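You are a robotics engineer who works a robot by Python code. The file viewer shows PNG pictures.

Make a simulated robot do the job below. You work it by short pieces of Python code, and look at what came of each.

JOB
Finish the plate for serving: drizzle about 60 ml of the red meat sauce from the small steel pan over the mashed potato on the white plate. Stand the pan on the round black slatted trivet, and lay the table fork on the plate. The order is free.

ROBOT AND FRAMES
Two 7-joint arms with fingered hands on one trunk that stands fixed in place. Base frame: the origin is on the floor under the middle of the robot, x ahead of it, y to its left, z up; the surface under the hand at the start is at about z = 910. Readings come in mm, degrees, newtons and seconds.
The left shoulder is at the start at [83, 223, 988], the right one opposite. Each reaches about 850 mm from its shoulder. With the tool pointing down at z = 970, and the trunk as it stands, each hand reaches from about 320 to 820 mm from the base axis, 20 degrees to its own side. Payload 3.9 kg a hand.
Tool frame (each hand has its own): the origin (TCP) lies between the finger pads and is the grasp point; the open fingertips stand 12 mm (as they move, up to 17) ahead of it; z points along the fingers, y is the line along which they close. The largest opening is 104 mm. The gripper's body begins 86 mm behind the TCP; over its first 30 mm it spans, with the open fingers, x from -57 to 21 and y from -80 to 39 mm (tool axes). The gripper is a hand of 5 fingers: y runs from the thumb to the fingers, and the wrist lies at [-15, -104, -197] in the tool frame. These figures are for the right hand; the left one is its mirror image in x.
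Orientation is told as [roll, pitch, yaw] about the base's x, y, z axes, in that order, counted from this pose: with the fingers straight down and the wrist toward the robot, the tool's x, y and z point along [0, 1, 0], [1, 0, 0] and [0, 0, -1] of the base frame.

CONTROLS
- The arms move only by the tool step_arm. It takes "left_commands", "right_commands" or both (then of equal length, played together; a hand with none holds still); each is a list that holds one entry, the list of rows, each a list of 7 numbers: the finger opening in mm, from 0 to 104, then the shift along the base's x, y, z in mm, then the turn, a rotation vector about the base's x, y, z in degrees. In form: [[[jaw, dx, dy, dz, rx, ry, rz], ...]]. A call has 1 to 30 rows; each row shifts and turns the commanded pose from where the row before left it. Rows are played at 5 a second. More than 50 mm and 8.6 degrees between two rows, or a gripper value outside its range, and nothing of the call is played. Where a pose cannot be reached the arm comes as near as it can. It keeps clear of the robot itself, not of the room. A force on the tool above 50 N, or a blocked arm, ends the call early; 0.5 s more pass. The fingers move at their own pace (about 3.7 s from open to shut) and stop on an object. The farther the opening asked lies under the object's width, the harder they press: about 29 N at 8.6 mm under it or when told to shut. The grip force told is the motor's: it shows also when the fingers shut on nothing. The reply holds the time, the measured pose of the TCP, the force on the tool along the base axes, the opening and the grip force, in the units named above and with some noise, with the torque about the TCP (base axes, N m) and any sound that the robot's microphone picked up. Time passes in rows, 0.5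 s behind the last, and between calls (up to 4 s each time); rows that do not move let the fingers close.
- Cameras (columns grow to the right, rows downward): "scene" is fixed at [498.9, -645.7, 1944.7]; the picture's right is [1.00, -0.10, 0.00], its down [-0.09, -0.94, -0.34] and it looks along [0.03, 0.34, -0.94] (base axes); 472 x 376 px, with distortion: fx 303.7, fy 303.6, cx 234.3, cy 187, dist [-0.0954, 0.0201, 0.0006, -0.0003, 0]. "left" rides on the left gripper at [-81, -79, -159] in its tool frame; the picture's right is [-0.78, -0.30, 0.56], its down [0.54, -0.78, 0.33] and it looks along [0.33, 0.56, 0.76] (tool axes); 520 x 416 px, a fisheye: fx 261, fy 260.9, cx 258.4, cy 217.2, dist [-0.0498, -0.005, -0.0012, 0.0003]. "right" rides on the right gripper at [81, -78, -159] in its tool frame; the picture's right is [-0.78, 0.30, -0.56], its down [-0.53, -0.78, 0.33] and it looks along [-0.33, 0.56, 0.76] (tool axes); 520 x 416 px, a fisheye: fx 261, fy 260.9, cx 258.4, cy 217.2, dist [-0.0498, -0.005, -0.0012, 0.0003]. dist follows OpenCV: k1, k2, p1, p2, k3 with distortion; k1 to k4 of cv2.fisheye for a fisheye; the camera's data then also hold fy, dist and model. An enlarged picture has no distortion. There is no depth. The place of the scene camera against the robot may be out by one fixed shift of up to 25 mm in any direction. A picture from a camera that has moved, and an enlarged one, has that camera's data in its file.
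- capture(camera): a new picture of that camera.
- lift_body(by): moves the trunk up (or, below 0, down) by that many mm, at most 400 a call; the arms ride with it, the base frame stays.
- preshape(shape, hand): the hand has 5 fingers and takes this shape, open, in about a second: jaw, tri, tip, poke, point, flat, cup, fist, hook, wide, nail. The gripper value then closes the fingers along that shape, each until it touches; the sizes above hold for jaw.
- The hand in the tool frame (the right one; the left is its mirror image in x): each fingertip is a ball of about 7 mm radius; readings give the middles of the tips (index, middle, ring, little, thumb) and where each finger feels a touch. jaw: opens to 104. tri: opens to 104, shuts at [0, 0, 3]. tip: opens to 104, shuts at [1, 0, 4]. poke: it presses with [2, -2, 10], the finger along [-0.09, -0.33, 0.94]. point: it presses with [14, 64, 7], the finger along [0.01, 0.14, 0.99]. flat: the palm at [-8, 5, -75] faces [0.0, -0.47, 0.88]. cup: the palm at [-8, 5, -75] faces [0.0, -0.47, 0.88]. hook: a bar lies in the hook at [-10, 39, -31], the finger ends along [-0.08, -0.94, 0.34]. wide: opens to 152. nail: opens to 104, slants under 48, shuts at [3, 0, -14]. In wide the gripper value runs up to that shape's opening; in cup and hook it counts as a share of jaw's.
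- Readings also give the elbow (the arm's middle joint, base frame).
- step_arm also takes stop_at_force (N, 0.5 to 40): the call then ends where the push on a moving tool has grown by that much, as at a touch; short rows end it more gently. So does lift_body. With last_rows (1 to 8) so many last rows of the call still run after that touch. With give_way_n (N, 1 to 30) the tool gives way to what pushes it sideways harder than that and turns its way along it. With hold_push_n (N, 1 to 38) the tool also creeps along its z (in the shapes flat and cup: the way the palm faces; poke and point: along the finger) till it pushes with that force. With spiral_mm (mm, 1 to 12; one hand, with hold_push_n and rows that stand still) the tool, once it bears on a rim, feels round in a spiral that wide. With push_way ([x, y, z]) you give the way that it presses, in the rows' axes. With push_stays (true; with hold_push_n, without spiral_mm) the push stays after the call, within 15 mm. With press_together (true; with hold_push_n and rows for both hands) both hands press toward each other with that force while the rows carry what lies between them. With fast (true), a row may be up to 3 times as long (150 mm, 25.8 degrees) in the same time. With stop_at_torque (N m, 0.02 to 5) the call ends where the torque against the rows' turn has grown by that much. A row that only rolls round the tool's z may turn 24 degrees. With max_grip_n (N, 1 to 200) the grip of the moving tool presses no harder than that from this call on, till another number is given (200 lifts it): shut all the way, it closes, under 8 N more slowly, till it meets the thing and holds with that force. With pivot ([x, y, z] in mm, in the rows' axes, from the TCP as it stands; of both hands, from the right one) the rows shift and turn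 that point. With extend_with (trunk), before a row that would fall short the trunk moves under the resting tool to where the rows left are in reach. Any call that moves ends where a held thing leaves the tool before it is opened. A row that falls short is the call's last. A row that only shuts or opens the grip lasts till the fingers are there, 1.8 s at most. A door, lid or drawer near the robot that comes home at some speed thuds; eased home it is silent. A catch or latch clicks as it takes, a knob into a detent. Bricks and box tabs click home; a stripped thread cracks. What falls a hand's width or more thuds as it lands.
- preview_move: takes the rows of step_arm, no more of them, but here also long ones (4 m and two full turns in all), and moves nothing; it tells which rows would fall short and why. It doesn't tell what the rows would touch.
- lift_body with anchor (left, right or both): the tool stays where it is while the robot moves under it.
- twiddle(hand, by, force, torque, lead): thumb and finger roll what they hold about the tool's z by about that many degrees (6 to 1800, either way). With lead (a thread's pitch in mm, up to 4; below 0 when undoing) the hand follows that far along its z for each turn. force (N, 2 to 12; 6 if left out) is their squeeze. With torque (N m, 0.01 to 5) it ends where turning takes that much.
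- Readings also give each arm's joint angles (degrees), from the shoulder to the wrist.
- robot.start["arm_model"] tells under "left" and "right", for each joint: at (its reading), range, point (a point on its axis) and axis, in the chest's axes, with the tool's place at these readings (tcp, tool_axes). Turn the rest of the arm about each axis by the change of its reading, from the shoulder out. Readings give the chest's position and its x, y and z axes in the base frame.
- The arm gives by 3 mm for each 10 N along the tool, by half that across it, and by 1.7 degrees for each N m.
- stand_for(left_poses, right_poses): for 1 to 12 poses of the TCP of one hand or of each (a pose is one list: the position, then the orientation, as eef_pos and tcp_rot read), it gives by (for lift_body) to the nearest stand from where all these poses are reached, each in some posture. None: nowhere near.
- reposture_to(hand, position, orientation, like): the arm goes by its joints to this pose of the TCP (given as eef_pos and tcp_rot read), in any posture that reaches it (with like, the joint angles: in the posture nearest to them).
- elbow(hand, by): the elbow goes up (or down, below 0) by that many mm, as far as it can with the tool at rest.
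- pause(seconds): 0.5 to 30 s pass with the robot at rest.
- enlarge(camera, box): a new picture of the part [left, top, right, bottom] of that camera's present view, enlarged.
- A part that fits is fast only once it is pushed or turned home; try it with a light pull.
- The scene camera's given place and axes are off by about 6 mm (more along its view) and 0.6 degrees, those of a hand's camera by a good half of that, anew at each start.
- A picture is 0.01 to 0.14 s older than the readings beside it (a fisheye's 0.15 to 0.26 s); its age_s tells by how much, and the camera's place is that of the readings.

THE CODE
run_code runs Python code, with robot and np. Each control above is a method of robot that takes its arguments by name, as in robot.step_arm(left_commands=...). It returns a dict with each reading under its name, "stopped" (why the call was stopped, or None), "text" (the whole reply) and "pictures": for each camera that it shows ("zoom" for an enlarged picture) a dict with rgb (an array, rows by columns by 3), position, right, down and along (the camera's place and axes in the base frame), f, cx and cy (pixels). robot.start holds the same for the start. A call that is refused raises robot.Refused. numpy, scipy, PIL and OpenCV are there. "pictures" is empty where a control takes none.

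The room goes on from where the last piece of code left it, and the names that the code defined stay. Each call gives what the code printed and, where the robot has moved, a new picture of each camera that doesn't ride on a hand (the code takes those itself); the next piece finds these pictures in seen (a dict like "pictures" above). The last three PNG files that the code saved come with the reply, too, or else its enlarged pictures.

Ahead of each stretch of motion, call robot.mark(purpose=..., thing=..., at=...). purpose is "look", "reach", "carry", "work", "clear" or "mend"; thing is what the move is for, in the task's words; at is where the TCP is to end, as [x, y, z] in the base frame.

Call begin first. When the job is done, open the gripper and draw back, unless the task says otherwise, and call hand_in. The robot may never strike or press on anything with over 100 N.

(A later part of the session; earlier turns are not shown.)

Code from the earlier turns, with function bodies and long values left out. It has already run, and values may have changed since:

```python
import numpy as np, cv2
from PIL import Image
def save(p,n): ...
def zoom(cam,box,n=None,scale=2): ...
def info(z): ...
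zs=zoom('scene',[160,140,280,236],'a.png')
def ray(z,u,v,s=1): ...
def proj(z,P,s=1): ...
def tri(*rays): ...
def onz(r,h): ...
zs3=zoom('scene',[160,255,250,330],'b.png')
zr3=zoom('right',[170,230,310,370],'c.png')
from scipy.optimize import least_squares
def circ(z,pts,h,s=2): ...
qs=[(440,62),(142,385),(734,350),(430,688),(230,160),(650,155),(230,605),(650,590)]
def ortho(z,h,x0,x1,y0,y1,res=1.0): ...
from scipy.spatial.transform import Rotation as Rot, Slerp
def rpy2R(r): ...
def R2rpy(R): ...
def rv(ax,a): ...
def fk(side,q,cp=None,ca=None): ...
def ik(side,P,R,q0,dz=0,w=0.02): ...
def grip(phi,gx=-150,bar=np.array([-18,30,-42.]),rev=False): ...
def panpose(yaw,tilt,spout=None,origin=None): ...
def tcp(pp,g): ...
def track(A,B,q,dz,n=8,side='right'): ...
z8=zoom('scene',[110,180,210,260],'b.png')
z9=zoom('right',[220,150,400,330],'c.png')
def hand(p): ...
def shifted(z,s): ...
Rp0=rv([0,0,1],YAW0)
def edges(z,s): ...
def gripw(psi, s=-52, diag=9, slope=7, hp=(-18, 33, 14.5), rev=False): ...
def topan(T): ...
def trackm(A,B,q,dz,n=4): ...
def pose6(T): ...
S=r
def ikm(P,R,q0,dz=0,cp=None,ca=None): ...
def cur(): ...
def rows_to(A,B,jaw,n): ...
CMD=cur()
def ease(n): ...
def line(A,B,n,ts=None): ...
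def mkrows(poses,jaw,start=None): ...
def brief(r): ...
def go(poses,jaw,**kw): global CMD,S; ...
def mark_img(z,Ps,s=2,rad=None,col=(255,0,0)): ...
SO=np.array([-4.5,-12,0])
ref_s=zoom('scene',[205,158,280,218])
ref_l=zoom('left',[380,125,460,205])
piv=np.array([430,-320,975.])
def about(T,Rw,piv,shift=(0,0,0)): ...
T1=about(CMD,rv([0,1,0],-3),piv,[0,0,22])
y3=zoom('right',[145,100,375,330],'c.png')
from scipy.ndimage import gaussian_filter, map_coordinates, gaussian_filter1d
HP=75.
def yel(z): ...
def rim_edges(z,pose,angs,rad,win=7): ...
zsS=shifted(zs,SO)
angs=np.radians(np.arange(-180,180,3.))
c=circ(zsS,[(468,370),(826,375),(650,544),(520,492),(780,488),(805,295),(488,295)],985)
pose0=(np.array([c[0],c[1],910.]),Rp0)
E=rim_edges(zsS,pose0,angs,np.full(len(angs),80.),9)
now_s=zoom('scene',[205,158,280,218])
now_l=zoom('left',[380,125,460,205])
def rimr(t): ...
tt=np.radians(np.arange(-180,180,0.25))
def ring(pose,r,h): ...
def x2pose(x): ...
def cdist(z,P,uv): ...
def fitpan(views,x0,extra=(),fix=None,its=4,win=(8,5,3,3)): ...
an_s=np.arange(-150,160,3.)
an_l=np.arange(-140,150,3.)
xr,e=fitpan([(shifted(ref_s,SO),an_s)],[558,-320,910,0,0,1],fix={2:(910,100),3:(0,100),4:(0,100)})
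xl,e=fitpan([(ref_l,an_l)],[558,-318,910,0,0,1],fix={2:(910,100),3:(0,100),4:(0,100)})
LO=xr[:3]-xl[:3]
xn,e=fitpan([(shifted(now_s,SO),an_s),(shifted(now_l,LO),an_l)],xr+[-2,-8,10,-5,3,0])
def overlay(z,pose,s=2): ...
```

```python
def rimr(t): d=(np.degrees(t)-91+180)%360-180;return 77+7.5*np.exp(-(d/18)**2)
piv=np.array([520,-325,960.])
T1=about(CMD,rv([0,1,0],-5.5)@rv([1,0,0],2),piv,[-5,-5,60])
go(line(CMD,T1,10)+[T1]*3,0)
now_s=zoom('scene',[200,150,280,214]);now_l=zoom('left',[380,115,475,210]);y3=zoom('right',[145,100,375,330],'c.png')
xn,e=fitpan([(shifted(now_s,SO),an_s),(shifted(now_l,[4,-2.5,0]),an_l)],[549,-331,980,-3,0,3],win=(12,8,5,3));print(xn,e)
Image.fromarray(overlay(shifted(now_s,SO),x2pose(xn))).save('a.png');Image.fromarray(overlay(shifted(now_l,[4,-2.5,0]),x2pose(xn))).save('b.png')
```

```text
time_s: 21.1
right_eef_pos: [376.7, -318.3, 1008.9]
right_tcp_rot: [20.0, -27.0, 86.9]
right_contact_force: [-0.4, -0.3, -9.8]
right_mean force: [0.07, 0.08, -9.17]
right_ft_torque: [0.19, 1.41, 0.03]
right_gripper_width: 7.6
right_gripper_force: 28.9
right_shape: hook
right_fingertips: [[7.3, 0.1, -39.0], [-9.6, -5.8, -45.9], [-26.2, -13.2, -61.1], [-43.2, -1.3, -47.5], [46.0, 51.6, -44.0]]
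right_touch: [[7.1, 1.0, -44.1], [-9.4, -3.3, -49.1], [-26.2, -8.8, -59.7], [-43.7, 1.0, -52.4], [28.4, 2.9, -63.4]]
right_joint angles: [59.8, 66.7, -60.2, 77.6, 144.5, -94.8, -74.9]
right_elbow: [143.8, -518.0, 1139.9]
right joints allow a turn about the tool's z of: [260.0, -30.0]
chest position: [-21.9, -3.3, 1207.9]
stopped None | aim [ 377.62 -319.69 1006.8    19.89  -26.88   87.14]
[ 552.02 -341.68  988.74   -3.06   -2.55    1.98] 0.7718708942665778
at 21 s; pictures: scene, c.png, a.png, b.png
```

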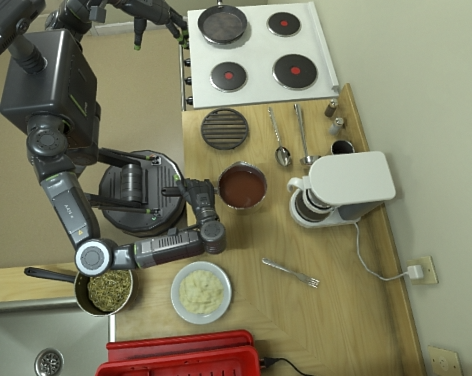

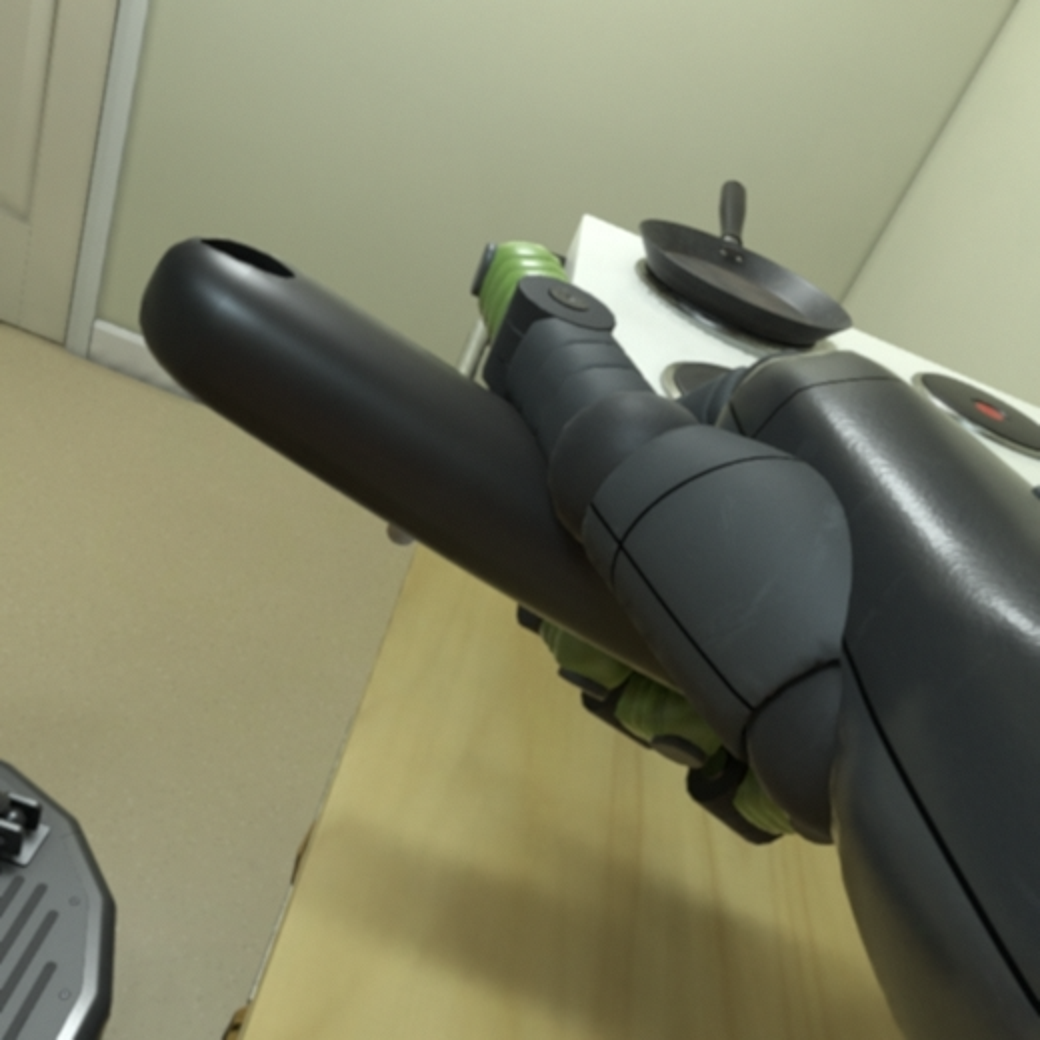

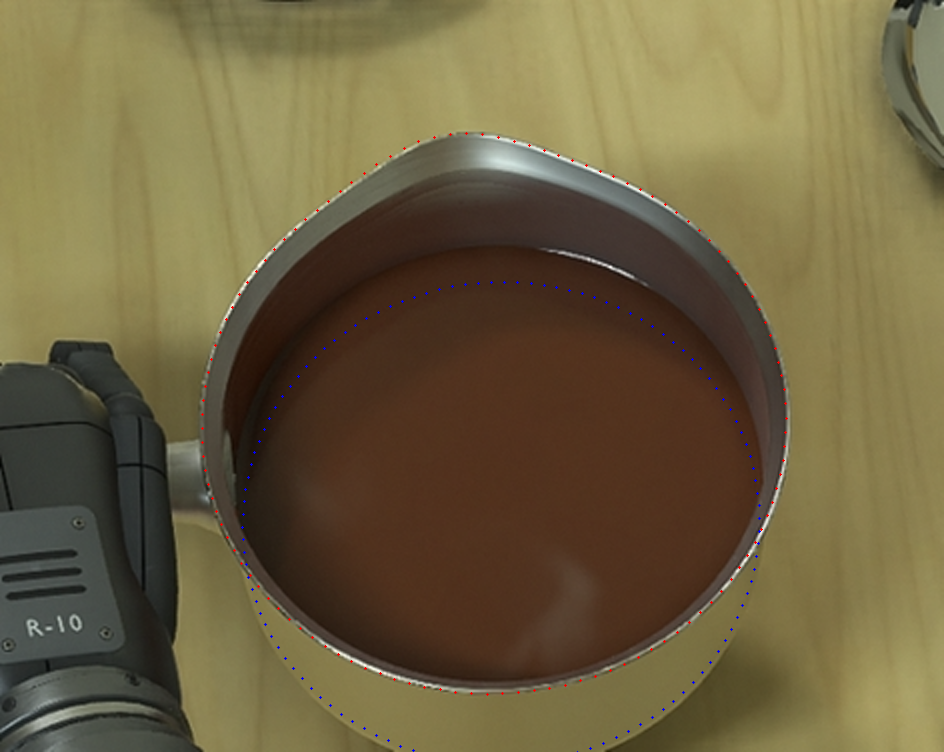

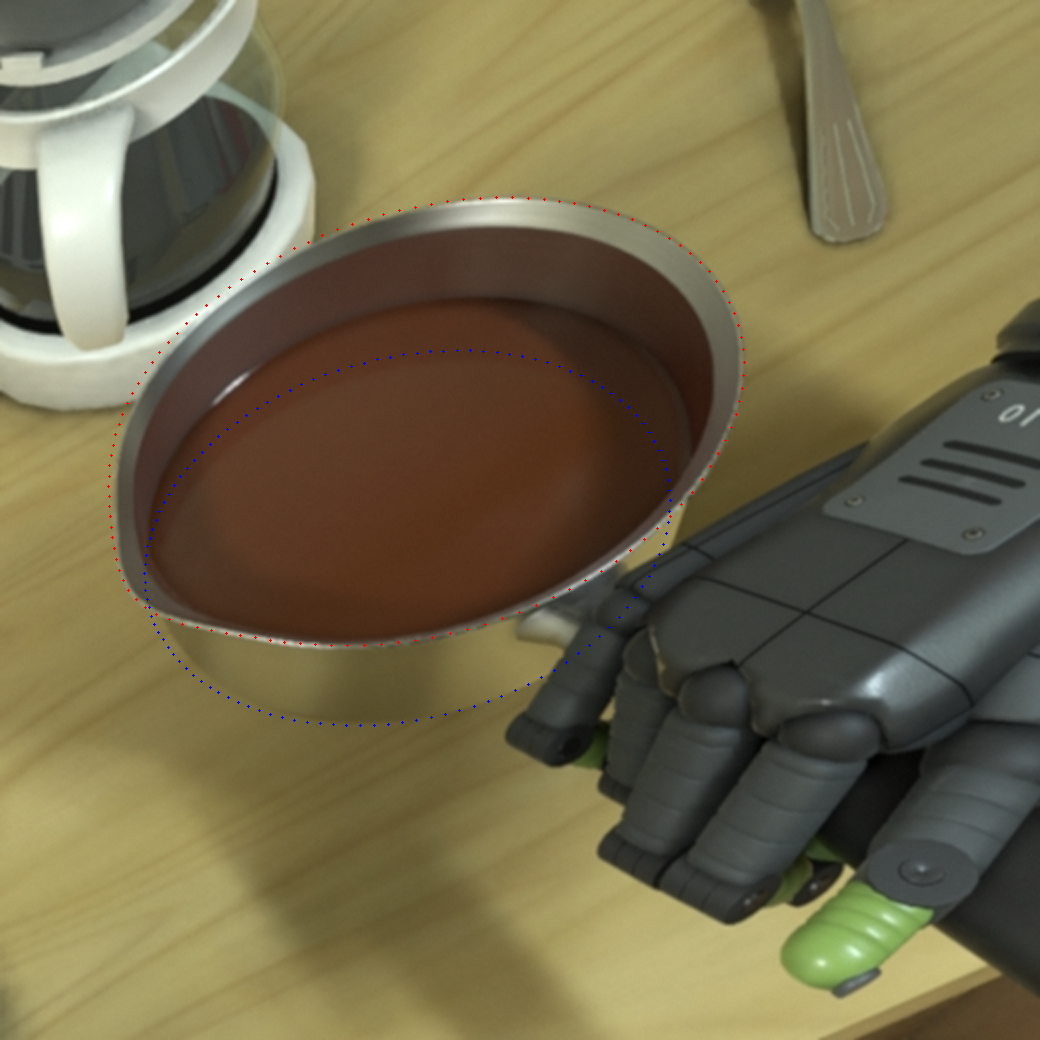

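```python
print('mash spot',tri(ray(shifted(zs3,SO),490,300,2),ray(z9,222,703,2)),tri(ray(shifted(zs3,SO),400,320,2),ray(z9,195,787,2)),'edge',tri(ray(shifted(zs3,SO),662,325,2),ray(z9,277,620,2)))
print('corner',tri(ray(zr3,252,322,2),ray(shifted(z8,SO),751,660,2)))
qr9=[(210,517),(12,770),(437,800),(60,600),(370,620),(60,950),(400,965)]
for h in (915,920,925,930): print(h,circ(z9,qr9,h),circ(shifted(zs3,SO),qs,h))
gx,gy=np.meshgrid(np.arange(-71,71.1,1.),np.arange(-71,71.1,1.));mk=gx**2+gy**2<71**2
def vol(th,lipr=83,lipz=75): return np.clip(lipz-(lipr-gy[mk])*np.tan(np.radians(th)),0,None).sum()/1000
print([(t,round(vol(t))) for t in range(22,40)])
xn2=xn.copy();xn2[3]-=0.5;xn2[4]-=0.5
pn=x2pose(xn2);g=(pn[1].T@(CMD[0]-pn[0]),pn[1].T@CMD[1]);SP=np.array([-1.5,84,75.])
sp0=pn[0]+pn[1]@SP;print('spout now',sp0)
def pp2(yaw,tilt,spout,pitch=0):
    Rp=rv([0,0,1],yaw)@rv([0,1,0],pitch)@rv([1,0,0],-tilt);return np.array(spout)-Rp@SP,Rp
YP=-56;sp1=np.array([383,-641,1028.])
path=[]
for t in ease(26):
    sp=sp0+(sp1-sp0)*t+np.array([45,-25,38])*np.sin(np.pi*t)
    pp=pp2(xn2[5]+(YP-xn2[5])*t,-xn2[3]+(19+xn2[3])*t,sp,xn2[4]*(1-t));path.append(tcp(pp,g))
q=q2=np.array(S['right_joint angles'])
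for T in path[1::3]:
    q,m,pts=ikm(T[0],T[1],q);Rp=T[1]@g[1].T;o=T[0]-Rp@g[0]
    print(T[0].round(),q.round(),round(m),'elb',pts[3].round(),'wr',pts[5].round(),'pan',o.round(),'low',ring((o,Rp),72,0)[:,2].min().round(),'ymin',ring((o,Rp),73,0)[:,1].min().round())
print(robot.preview_move(right_commands=[mkrows(path,0)])['text'])
```

```text
mash spot (array([ 408.8, -617.4,  919.7]), [2.2, 2.2]) (array([ 377.7, -620.8,  913. ]), [2.1, 2.1]) edge (array([ 461.1, -633.9,  908.2]), [3.0, 3.0])
corner (array([ 357.4, -497.9,  902.8]), [2.7, 2.7])
915 [ 392.6 -637.3   98.2    1.7] [ 388.2 -637.6   98.5    0.6]
920 [ 390.7 -634.2   96.9    1.7] [ 388.7 -637.7   98.     0.6]
925 [ 388.9 -631.1   95.7    1.7] [ 389.2 -637.8   97.6    0.6]
930 [ 387.1 -628.    94.5    1.7] [ 389.7 -637.9   97.1    0.6]
[(22, 656), (23, 629), (24, 601), (25, 574), (26, 546), (27, 517), (28, 490), (29, 463), (30, 438), (31, 414), (32, 391), (33, 369), (34, 348), (35, 329), (36, 310), (37, 292), (38, 276), (39, 260)]
spout now [ 543.75 -253.42 1058.2 ]
[ 375. -330. 1011.] [ 56.  68. -56.  77. 143. -96. -74.] 19 elb [ 138. -521. 1136.] wr [ 441. -510. 1126.] pan [ 548. -358.  992.] low 986.0 ymin -431.0
[ 368. -356. 1020.] [ 52.  72. -50.  78. 143. -95. -72.] 20 elb [ 116. -531. 1143.] wr [ 419. -538. 1139.] pan [ 538. -400. 1002.] low 994.0 ymin -472.0
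[ 357. -391. 1032.] [ 45.  78. -42.  79. 144. -93. -70.] 20 elb [  85. -541. 1157.] wr [ 386. -575. 1156.] pan [ 520. -457. 1014.] low 1004.0 ymin -529.0
[ 342. -430. 1041.] [ 31.  86. -32.  80. 148. -89. -70.] 16 elb [  49. -550. 1186.] wr [ 345. -611. 1172.] pan [ 492. -520. 1022.] low 1010.0 ymin -592.0
[ 319. -465. 1042.] [ 58.  96. -66.  82. 153. -83. -72.] 11 elb [  10. -552. 1222.] wr [ 297. -640. 1179.] pan [ 452. -579. 1023.] low 1008.0 ymin -650.0
[ 291. -493. 1034.] [ 86. 103. -91.  85. 149. -81. -67.] 15 elb [ -34. -548. 1212.] wr [ 246. -659. 1178.] pan [ 404. -627. 1015.] low 997.0 ymin -699.0
[ 263. -514. 1022.] [  99.  109. -101.   88.  142.  -80.  -62.] 22 elb [ -72. -540. 1192.] wr [ 201. -669. 1170.] pan [ 357. -663. 1003.] low 982.0 ymin -734.0
[ 242. -529. 1010.] [ 104.  115. -104.   89.  138.  -79.  -58.] 26 elb [ -98. -530. 1176.] wr [ 168. -676. 1162.] pan [ 319. -687.  991.] low 969.0 ymin -759.0
[ 230. -538. 1003.] [ 106.  117. -105.   89.  135.  -79.  -56.] 29 elb [-110. -524. 1168.] wr [ 150. -679. 1158.] pan [ 298. -700.  984.] low 961.0 ymin -772.0
every row is in reach
right fingertips at the last pose, as now bent (base frame): [[226.0, -547.0, 1045.0], [230.0, -566.0, 1043.0], [232.0, -588.0, 1049.0], [251.0, -591.0, 1032.0], [252.0, -495.0, 1072.0]]
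at 21 s; pictures: scene
```

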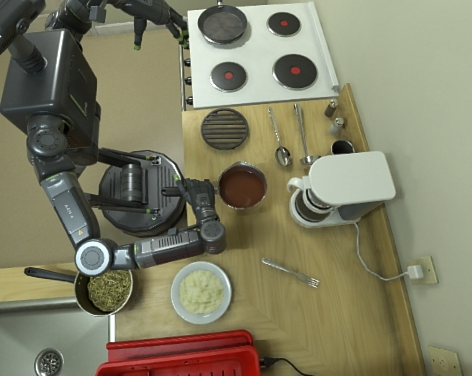

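```python
YP=-59;sp1=np.array([382,-641,1026.])
path=[]
for t in ease(27):
    sp=sp0+(sp1-sp0)*t+np.array([40,-20,38])*np.sin(np.pi*t)
    pp=pp2(xn2[5]+(YP-xn2[5])*t,-xn2[3]+(19+xn2[3])*t**2,sp,xn2[4]*(1-t));path.append(tcp(pp,g))
print(robot.preview_move(right_commands=[mkrows(path,0)])['text'][:60])
robot.mark(purpose='carry',thing='small steel pan',at=[float(v) for v in path[-1][0]])
go(path+[path[-1]]*3,0)
now_s=zoom('scene',[145,255,240,335],'a.png');y3=zoom('right',[145,100,375,330],'c.png')
Rr=robot.capture(camera='right')['pictures']['right'];L=robot.capture(camera='left')['pictures']['left']
Image.fromarray(np.hstack([L['rgb'],Rr['rgb']])).resize((1820,728),Image.BICUBIC).save('b.png')
```

```text
every row is in reach
right fingertips at the last pose, as 
time_s: 27.8
right_eef_pos: [233.7, -529.8, 1004.0]
right_tcp_rot: [21.8, -11.2, 25.1]
right_contact_force: [0.0, 0.0, -9.7]
right_mean force: [0.19, -0.3, -9.37]
right_ft_torque: [1.29, 0.61, 0.0]
right_gripper_width: 7.1
right_gripper_force: 29.1
right_shape: hook
right_fingertips: [[7.4, -0.7, -40.5], [-9.1, -6.0, -46.6], [-25.1, -13.0, -63.0], [-44.3, -2.4, -47.6], [45.8, 50.6, -43.4]]
right_touch: [[7.4, 0.1, -45.2], [-8.8, -2.5, -49.9], [-27.9, 15.0, -55.7], [-44.8, -0.1, -53.7], [28.6, 1.5, -63.9]]
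right_joint angles: [67.1, 117.0, -87.8, 93.8, 156.7, -63.8, -68.4]
right_elbow: [-104.6, -523.7, 1258.4]
right joints allow a turn about the tool's z of: [90.0, -80.0]
chest position: [-23.0, -4.4, 1205.8]
stopped None | aim [ 234.38 -530.42 1001.26   21.57  -11.23   25.2 ]
at 29 s; pictures: scene, a.png, c.png, b.png
```

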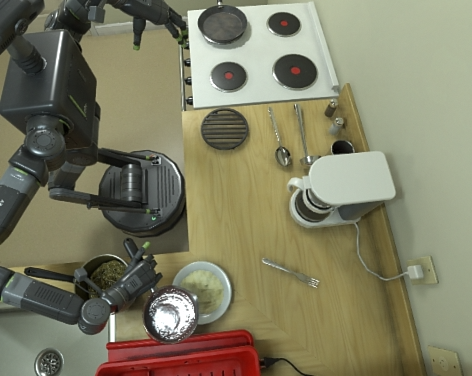

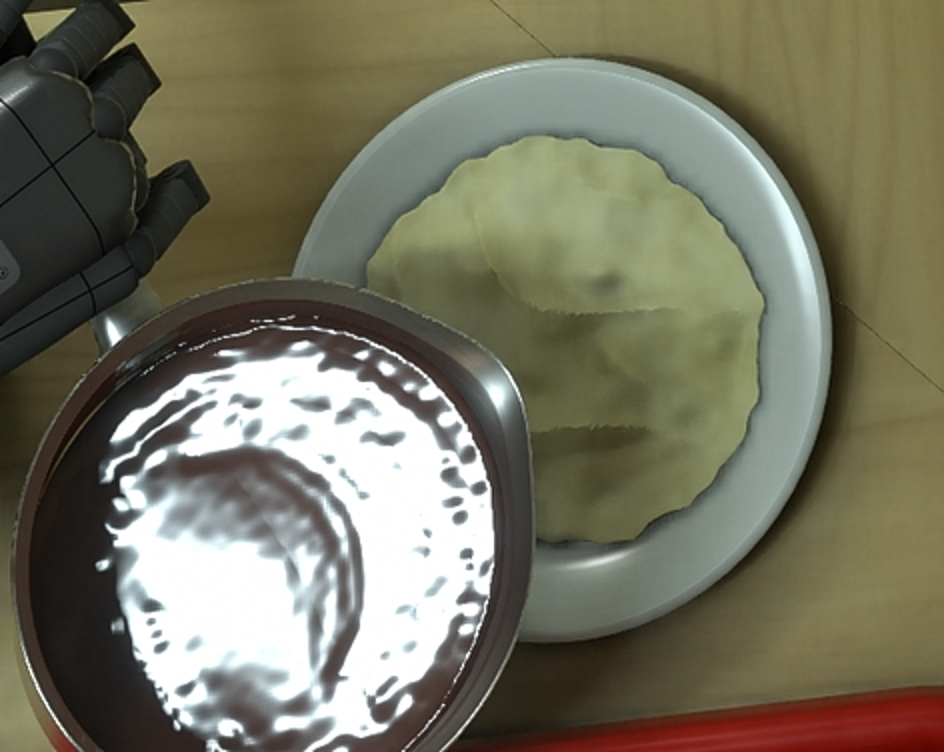

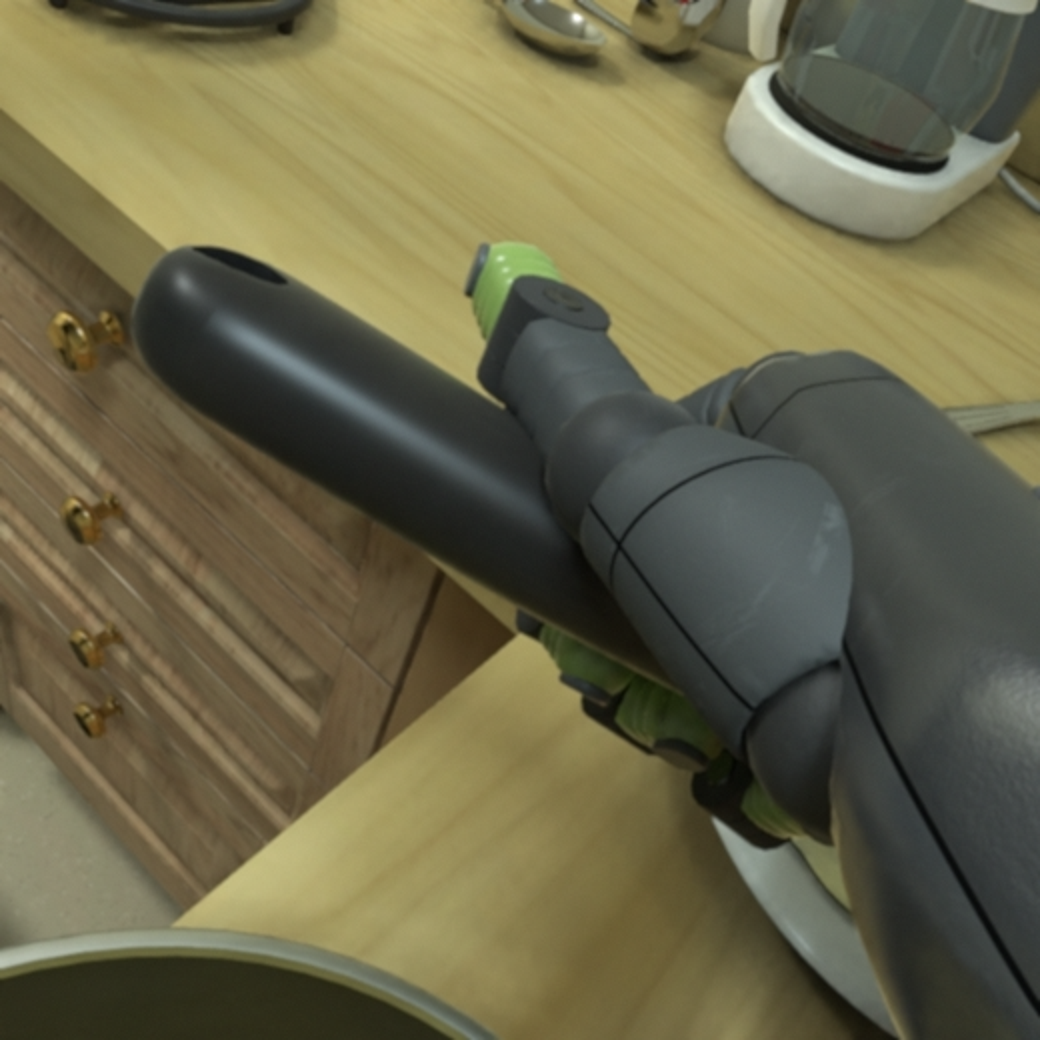

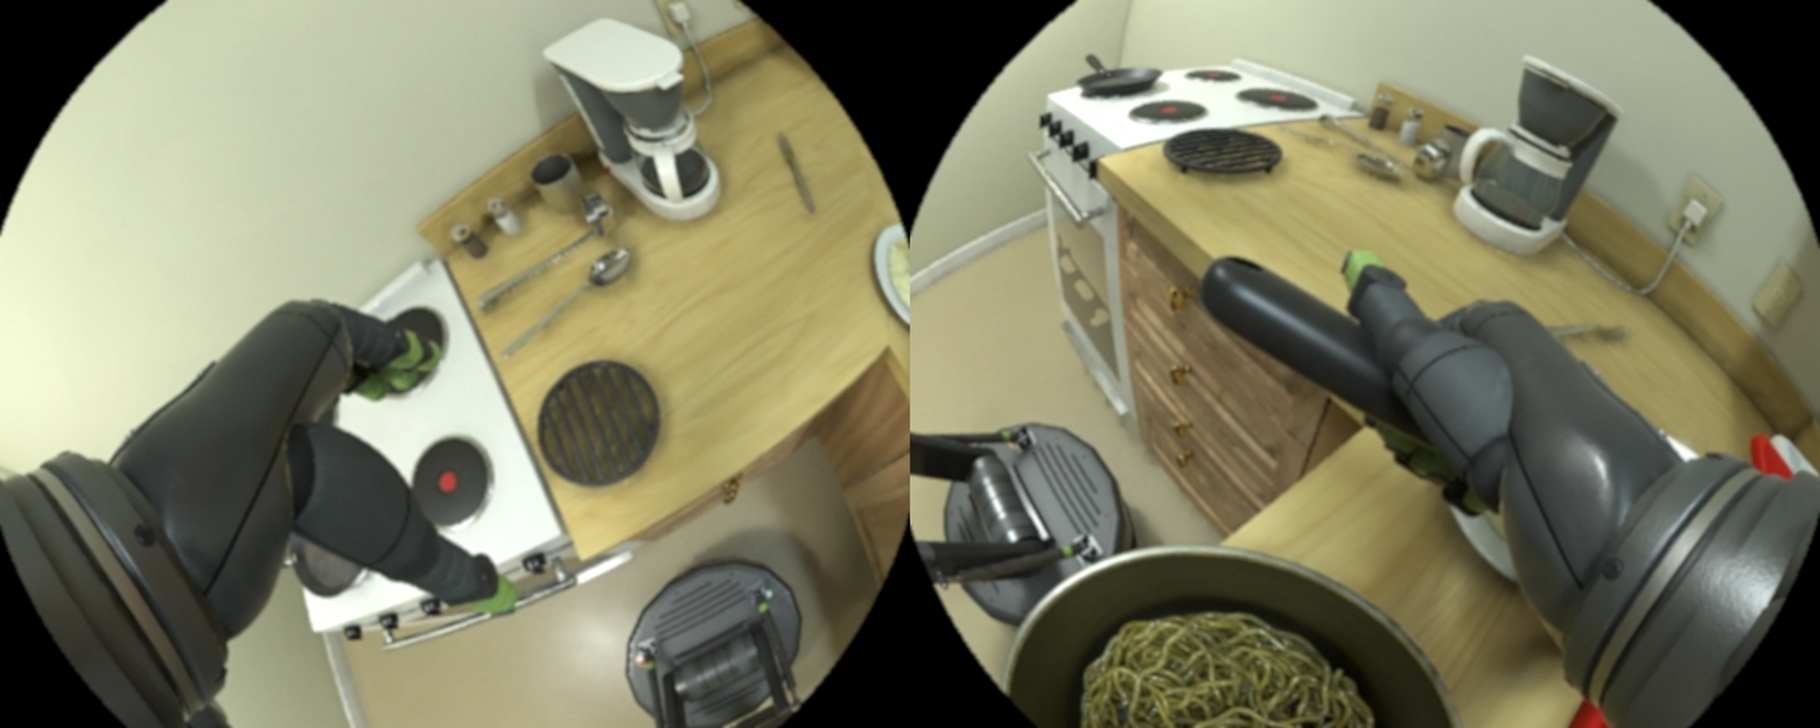

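```python
BOX=[138,272,228,348]
p19=zoom('scene',BOX);print(p19['rgb'].shape)
def gam(im,gm=0.55): return (255*(im/255.)**gm).astype(np.uint8)
def panfromtcp(T):
    Rp=T[1]@g[1].T;return T[0]-Rp@g[0],Rp
Image.fromarray(gam(overlay(shifted(p19,SO),panfromtcp(CMD)))).save('a.png')
p19b=zoom('scene',[135,295,175,345]);Image.fromarray(gam(p19b['rgb'])).resize((944,752),Image.BICUBIC).save('b.png')
```

```text
(376, 472, 3)
at 30 s; pictures: a.png, b.png
```

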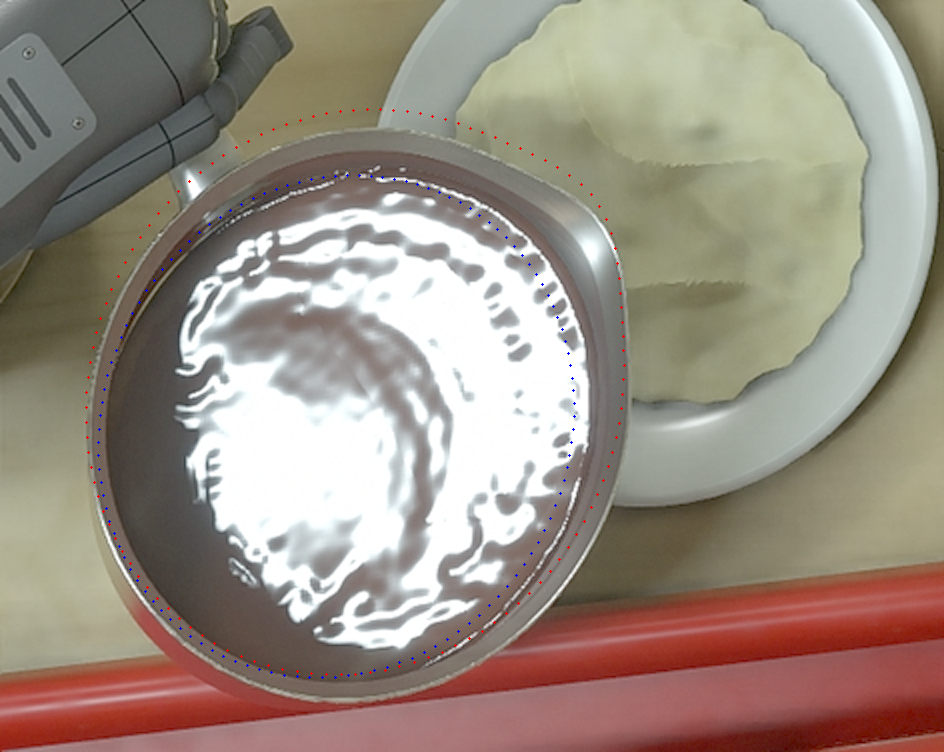

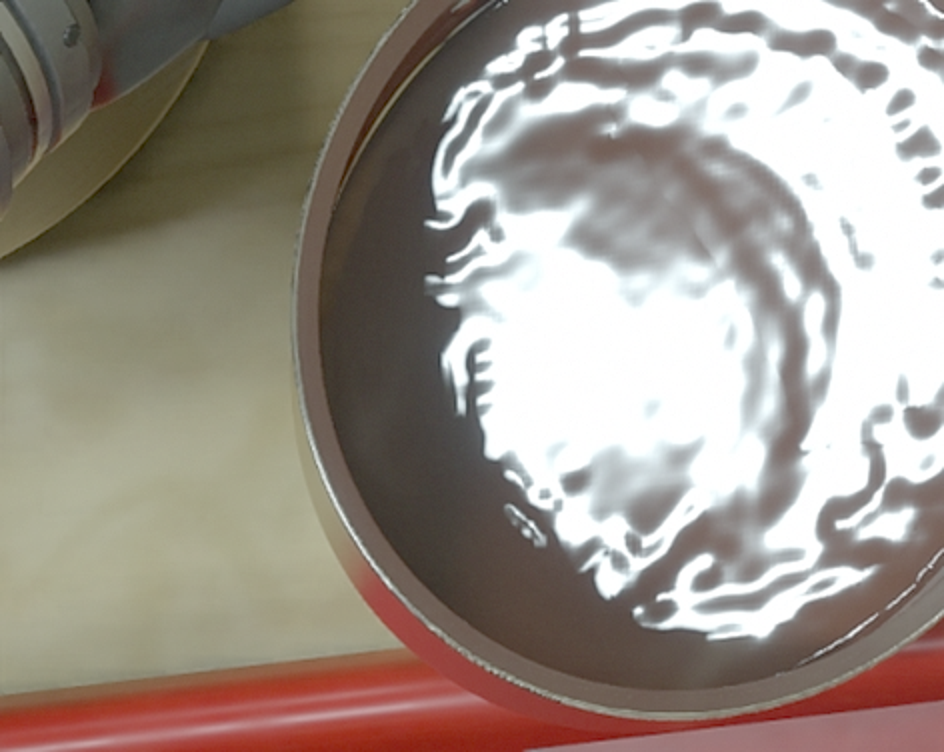

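```python
robot.mark(purpose='work',thing='red meat sauce',at=[float(v) for v in CMD[0]])
S=robot.pause(seconds=3);print(S['text']);W0=[S]
p19=zoom('scene',BOX);Image.fromarray(gam(overlay(shifted(p19,SO),panfromtcp(CMD)))).save('a.png')
```

```text
time_s: 33.1
left_eef_pos: [366.3, -46.3, 1349.9]
left_tcp_rot: [0.3, 0.2, -0.1]
left_contact_force: [0.7, -0.3, -0.2]
left_mean force: [-0.05, -0.03, -0.14]
left_ft_torque: [-0.03, 0.0, 0.01]
left_gripper_width: 103.4
left_gripper_force: 0.0
left_shape: jaw
left_fingertips: [[-6.2, 57.9, 3.8], [10.5, 59.5, 3.2], [28.0, 59.7, 0.0], [42.6, 56.7, -19.1], [-0.6, -58.4, 2.4]]
left_joint angles: [126.1, 5.9, -64.3, 85.7, 85.9, -115.2, 78.4]
left_elbow: [278.3, 237.1, 1401.1]
right_eef_pos: [233.7, -529.9, 1004.0]
right_tcp_rot: [21.8, -11.2, 25.1]
right_contact_force: [-0.4, 0.5, -8.6]
right_mean force: [0.11, 0.0, -9.14]
right_ft_torque: [1.32, 0.61, 0.0]
right_gripper_width: 7.1
right_gripper_force: 28.5
right_shape: hook
right_fingertips: [[7.4, -0.7, -40.5], [-9.1, -6.0, -46.6], [-25.1, -13.0, -63.0], [-44.3, -2.4, -47.6], [45.8, 50.6, -43.4]]
right_touch: [[7.0, 0.8, -44.3], [-9.2, -3.1, -49.9], [-27.7, 16.1, -57.0], [-43.9, -0.2, -53.3], [27.9, 2.5, -64.1]]
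right_joint angles: [67.1, 117.0, -87.8, 93.8, 156.7, -63.8, -68.4]
right_elbow: [-104.6, -523.7, 1258.4]
trunk travel left (down, up): [-321.0, 70.0]
chest position: [-22.9, -4.4, 1205.8]
chest axes: [[0.9998, 0.0001, -0.0195], [0.0, 1.0, 0.0039], [0.0195, -0.0039, 0.9998]]
at 33 s; pictures: scene, a.png
```

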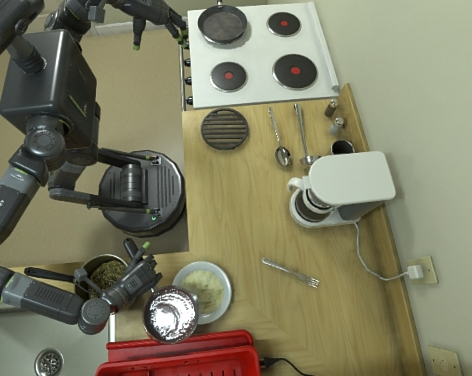

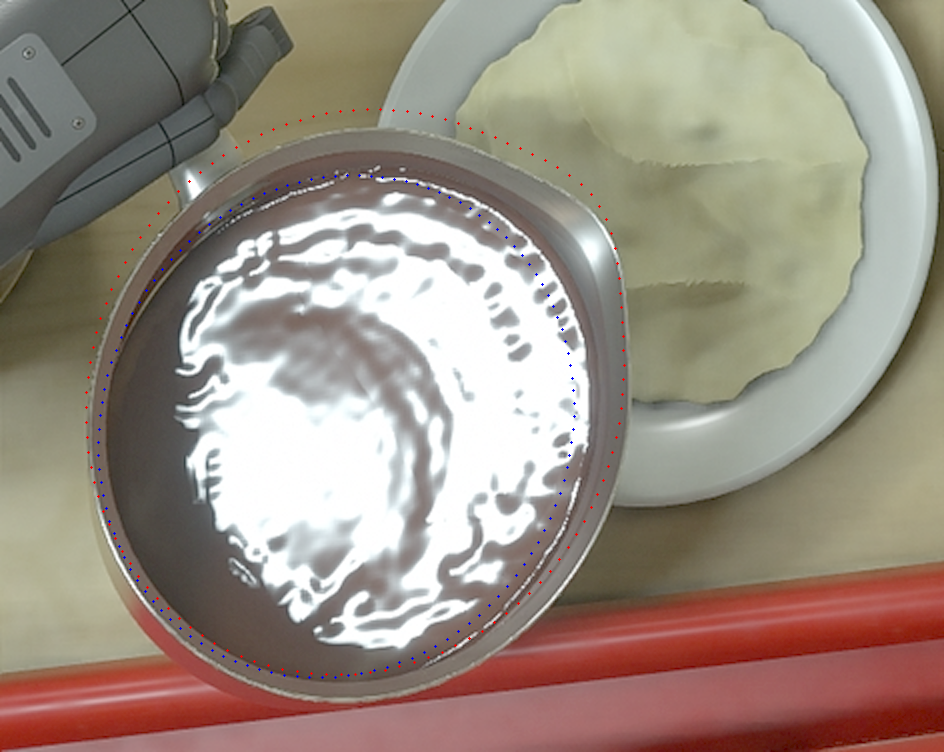

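```python
def fitman(z,rimpts,botpts,prior,s=2,wa=0.3):
    z=shifted(z,SO);uv=(np.array(rimpts,float)+.5)/s-.5;ub=(np.array(botpts,float).reshape(-1,2)+.5)/s-.5
    gp=np.array([-140,0,70.]);gw=prior[0]+prior[1]@gp
    def mk_(x):
        R=prior[1]@Rot.from_rotvec(np.radians(x[3:])).as_matrix();return gw+x[:3]-R@gp,R
    def f(x):
        p=mk_(x);res=[cdist(z,ring(p,rimr(tt),HP),uv),x[:3]*[0.4,0.4,1],x[3:]*wa]
        if len(ub):res.append(cdist(z,ring(p,73,2),ub))
        return np.concatenate(res)
    s_=least_squares(f,np.zeros(6));print('fit',s_.x,np.abs(s_.fun).mean());return mk_(s_.x)
pf=fitman(p19,[(91,430),(100,350),(140,255),(200,193),(280,146),(370,128),(450,142),(520,175),(590,210),(618,255),(627,330),(630,400),(612,510),(560,600),(480,665),(350,700),(250,683),(160,620),(110,530)],[(100,560),(140,635),(200,678),(300,703)],panfromtcp(CMD))
eul=Rot.from_matrix(pf[1]).as_euler('xyz',degrees=True);print(pf[0],eul,'spout',pf[0]+pf[1]@SP)
LOG=[]
def logit(tilt):
    tq=np.array(S['right_ft_torque']);ey=np.array([-np.sin(np.radians(YP)),np.cos(np.radians(YP)),0]);ex=np.array([ey[1],-ey[0],0])
    mf=S.get('right_mean force',[0,0,np.nan])[2]
    LOG.append([S['time_s'],tilt,tq@ey,tq@ex,S['right_contact_force'][2],mf]);print(np.round(LOG[-1],3).tolist(),S['right_eef_pos'],S['right_tcp_rot'],S['right_gripper_width'],S['stopped'] or '')
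logit(19)
```

```text
fit [ 7.42 -3.15  2.35 -3.69  0.36 -2.55] 1.3572012324531064
[ 291.98 -703.66  987.78] [-22.67  -0.57 -61.51] spout [ 384.62 -651.25 1024.59]
[33.1, 19.0, 1.446, 0.157, -8.6, -9.14] [233.7, -529.9, 1004.0] [21.8, -11.2, 25.1] 7.1
at 33 s; pictures: none, as the robot has not moved
```

```python
g=(pf[1].T@(CMD[0]-pf[0]),pf[1].T@CMD[1]);YP=eul[2];PIT=eul[1];TILT=-eul[0];SPT=pf[0]+pf[1]@SP
BOX=[143,262,238,338];PICS=[]
def tip(tilt,spout=None,n=3,hold=0):
    global TILT,SPT,S,CMD
    sp=SPT if spout is None else np.array(spout,float)
    poses=[tcp(pp2(YP,TILT+(tilt-TILT)*t,SPT+(sp-SPT)*t,PIT),g) for t in ease(n)];poses+=[poses[-1]]*hold
    S=robot.step_arm(right_commands=[mkrows(poses,0)]);CMD=poses[-1];TILT=tilt;SPT=sp;logit(tilt)
def snap():
    z=zoom('scene',BOX);PICS.append(z);return z
def sheet(zs_,n='a.png',crop=(130,20,400,290),s=2,cols=3):
    ims=[cv2.resize(gam(z['rgb'],.7)[crop[1]:crop[3],crop[0]:crop[2]],None,fx=s,fy=s,interpolation=cv2.INTER_CUBIC) for z in zs_]
    while len(ims)%cols: ims.append(ims[0]*0)
    Image.fromarray(np.vstack([np.hstack(ims[i:i+cols]) for i in range(0,len(ims),cols)])).save(n)
import time
snap();t0=time.time()
robot.mark(purpose='work',thing='red meat sauce',at=[float(v) for v in tcp(pp2(YP,31,[380,-642,1012],PIT),g)[0]])
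tip(24.2,[382,-646,1018],4);snap();print(time.time()-t0)
tip(25.5,[380,-642,1012],4);snap();print(time.time()-t0)
sheet(PICS)
```

```text
[34.3, 24.2, 1.442, 0.111, -9.2, nan] [230.5, -525.0, 998.1] [21.5, -10.1, 25.2] 7.1 
11.283234596252441
[35.4, 25.5, 1.442, 0.111, -8.8, nan] [228.6, -519.4, 994.0] [21.6, -8.4, 25.3] 7.1 
21.550506353378296
at 35 s; pictures: scene, a.png
```

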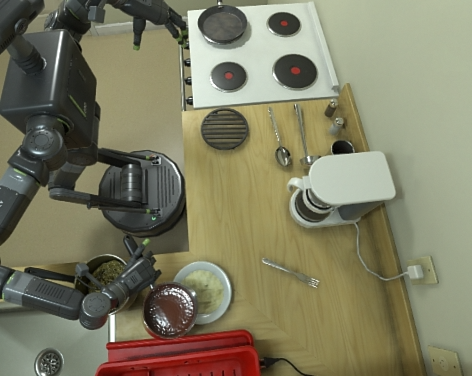

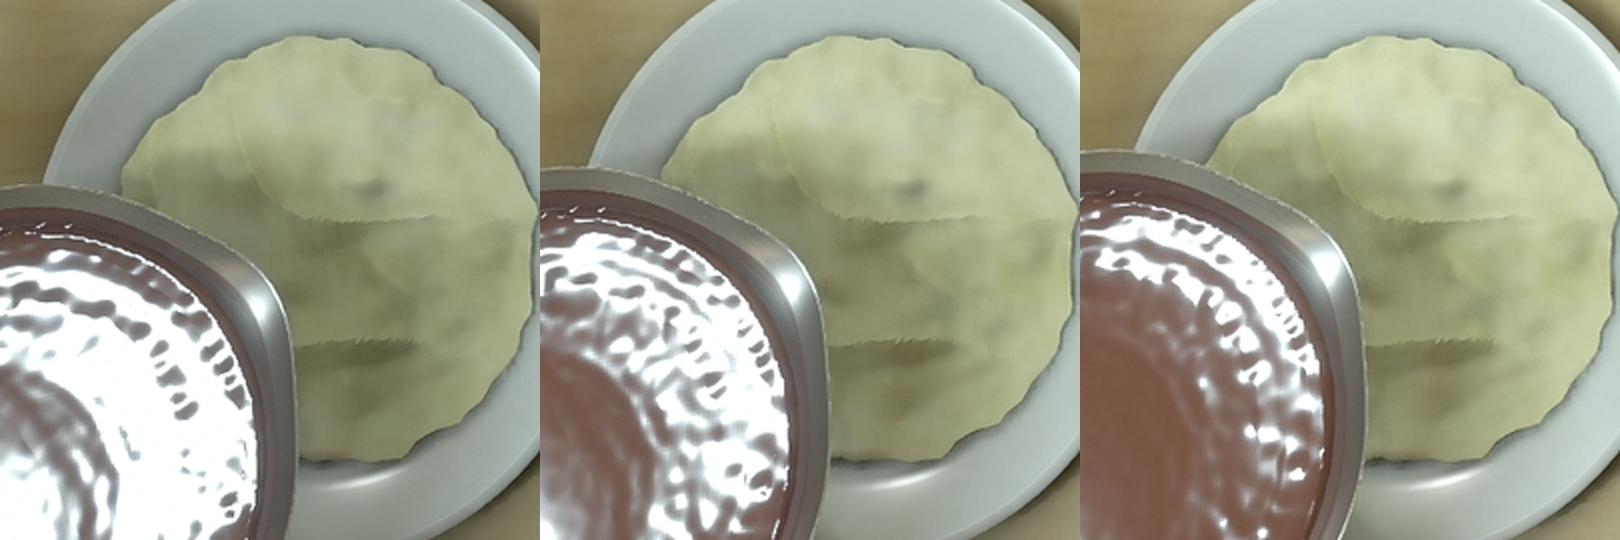

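```python
def redmask(z):
    im=gaussian_filter(z['rgb'].astype(float),(0.7,0.7,0));return (im[...,0]>1.4*im[...,1])&(im[...,0]>25)
def plate_red(z):
    zz=shifted(z,SO);m=redmask(z);pm=np.zeros(m.shape,np.uint8)
    cv2.fillPoly(pm,[proj(zz,ring((np.array([388.7,-637.7,920]),np.eye(3)),97,0)[::8]).round().astype(np.int32)],1)
    cv2.fillPoly(pm,[proj(zz,ring(panfromtcp(CMD),rimr(tt)-6,HP)[::8]).round().astype(np.int32)],0)
    return (m&(pm>0)).sum()*(1020/z['f'])**2*0.83
for T in (27,28.5,30,31.5):
    tip(T,None,3);z=snap();A=plate_red(z);print('  red',round(A))
    if A>8:break
sheet(PICS[-6:]);Image.fromarray(gam(overlay(shifted(z,SO),panfromtcp(CMD)),.7)).save('b.png')
```

```text
[36.3, 27.0, 1.46, 0.098, -9.3, nan] [226.8, -521.2, 996.2] [21.5, -7.0, 24.9] 7.1 
  red 0
[37.0, 28.5, 1.425, 0.079, -9.2, nan] [229.5, -520.4, 998.8] [21.3, -5.6, 24.9] 7.1 
  red 0
[38.0, 30.0, 1.417, 0.052, -9.2, nan] [227.4, -521.0, 1001.3] [21.2, -3.9, 25.0] 7.1 
  red 0
[38.9, 31.5, 1.4, 0.02, -8.6, nan] [227.7, -521.3, 1002.7] [21.1, -2.6, 25.0] 7.0 
  red 0
at 39 s; pictures: scene, a.png, b.png
```

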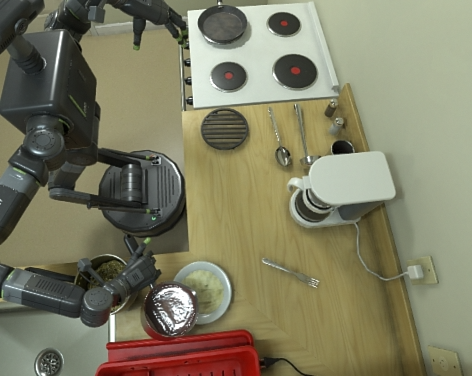

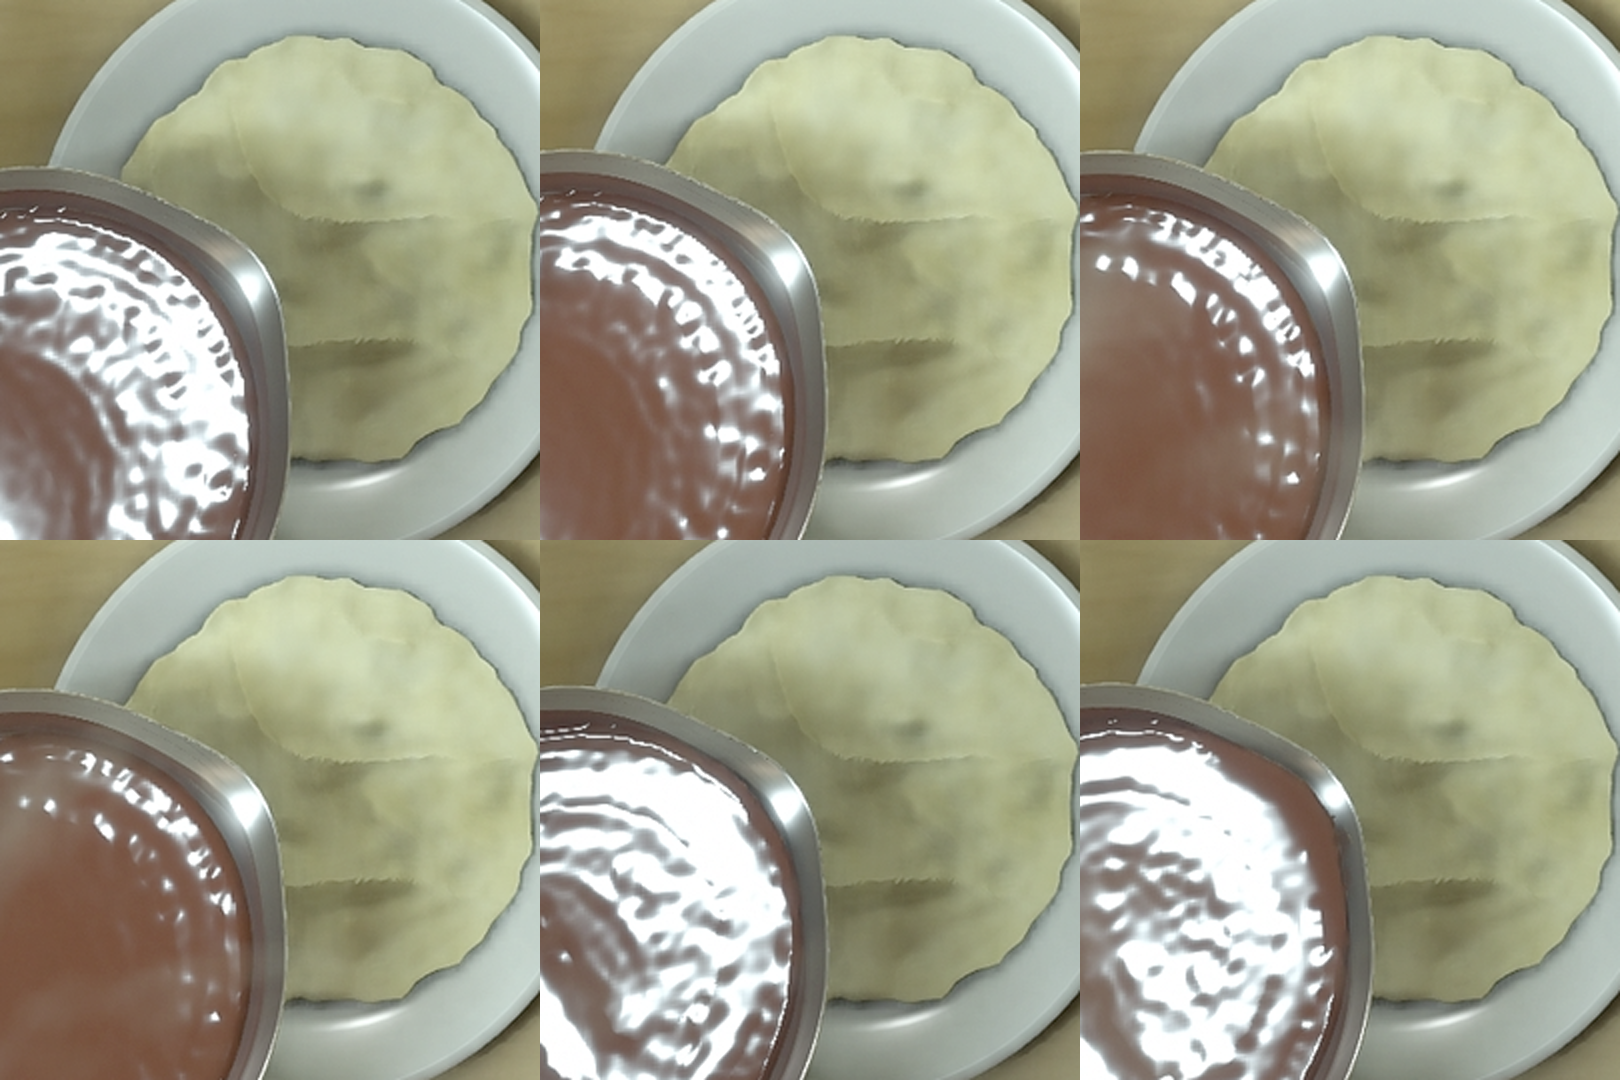

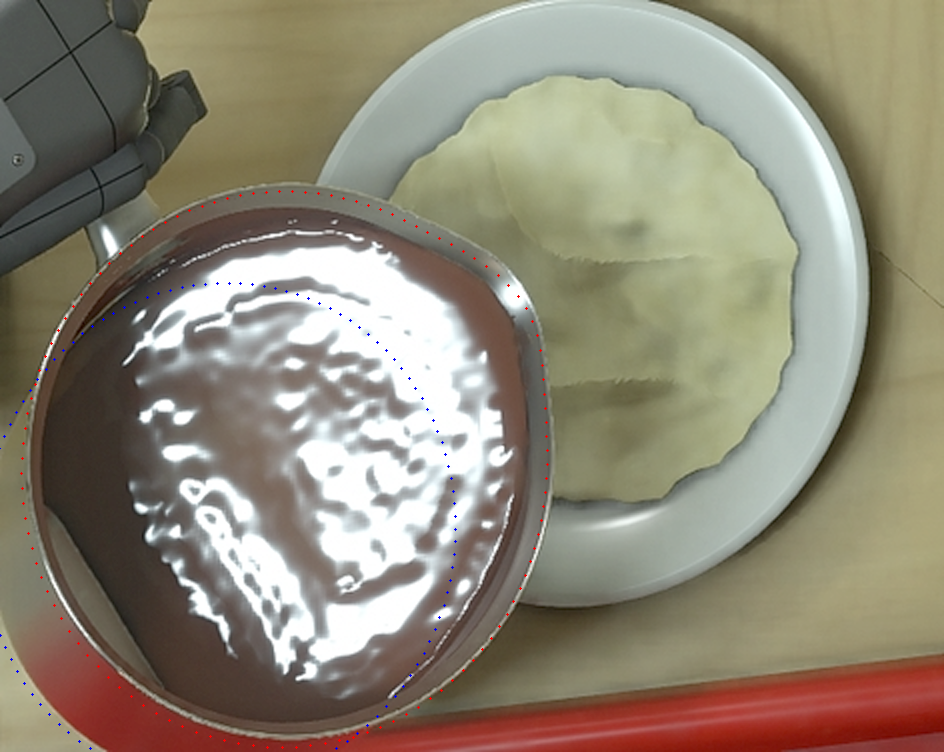

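```python
def wait(s=0.5):
    global S
    S=robot.pause(seconds=s);logit(TILT)
z=snap();print(plate_red(z))
for i in range(2):
    wait(0.5);z=snap();print('  red',round(plate_red(z)))
sheet(PICS[-4:],crop=(0,20,410,376),cols=2)
```

```text
77.25267446708361
[43.5, 31.5, 1.403, 0.056, -10.1, -9.37] [227.4, -521.0, 1002.7] [21.0, -2.4, 24.9] 7.0 
  red 48
[44.0, 31.5, 1.471, 0.036, -10.3, -9.44] [227.4, -521.0, 1002.7] [21.0, -2.4, 24.9] 7.0 
  red 51
at 44 s; pictures: scene, a.png
```

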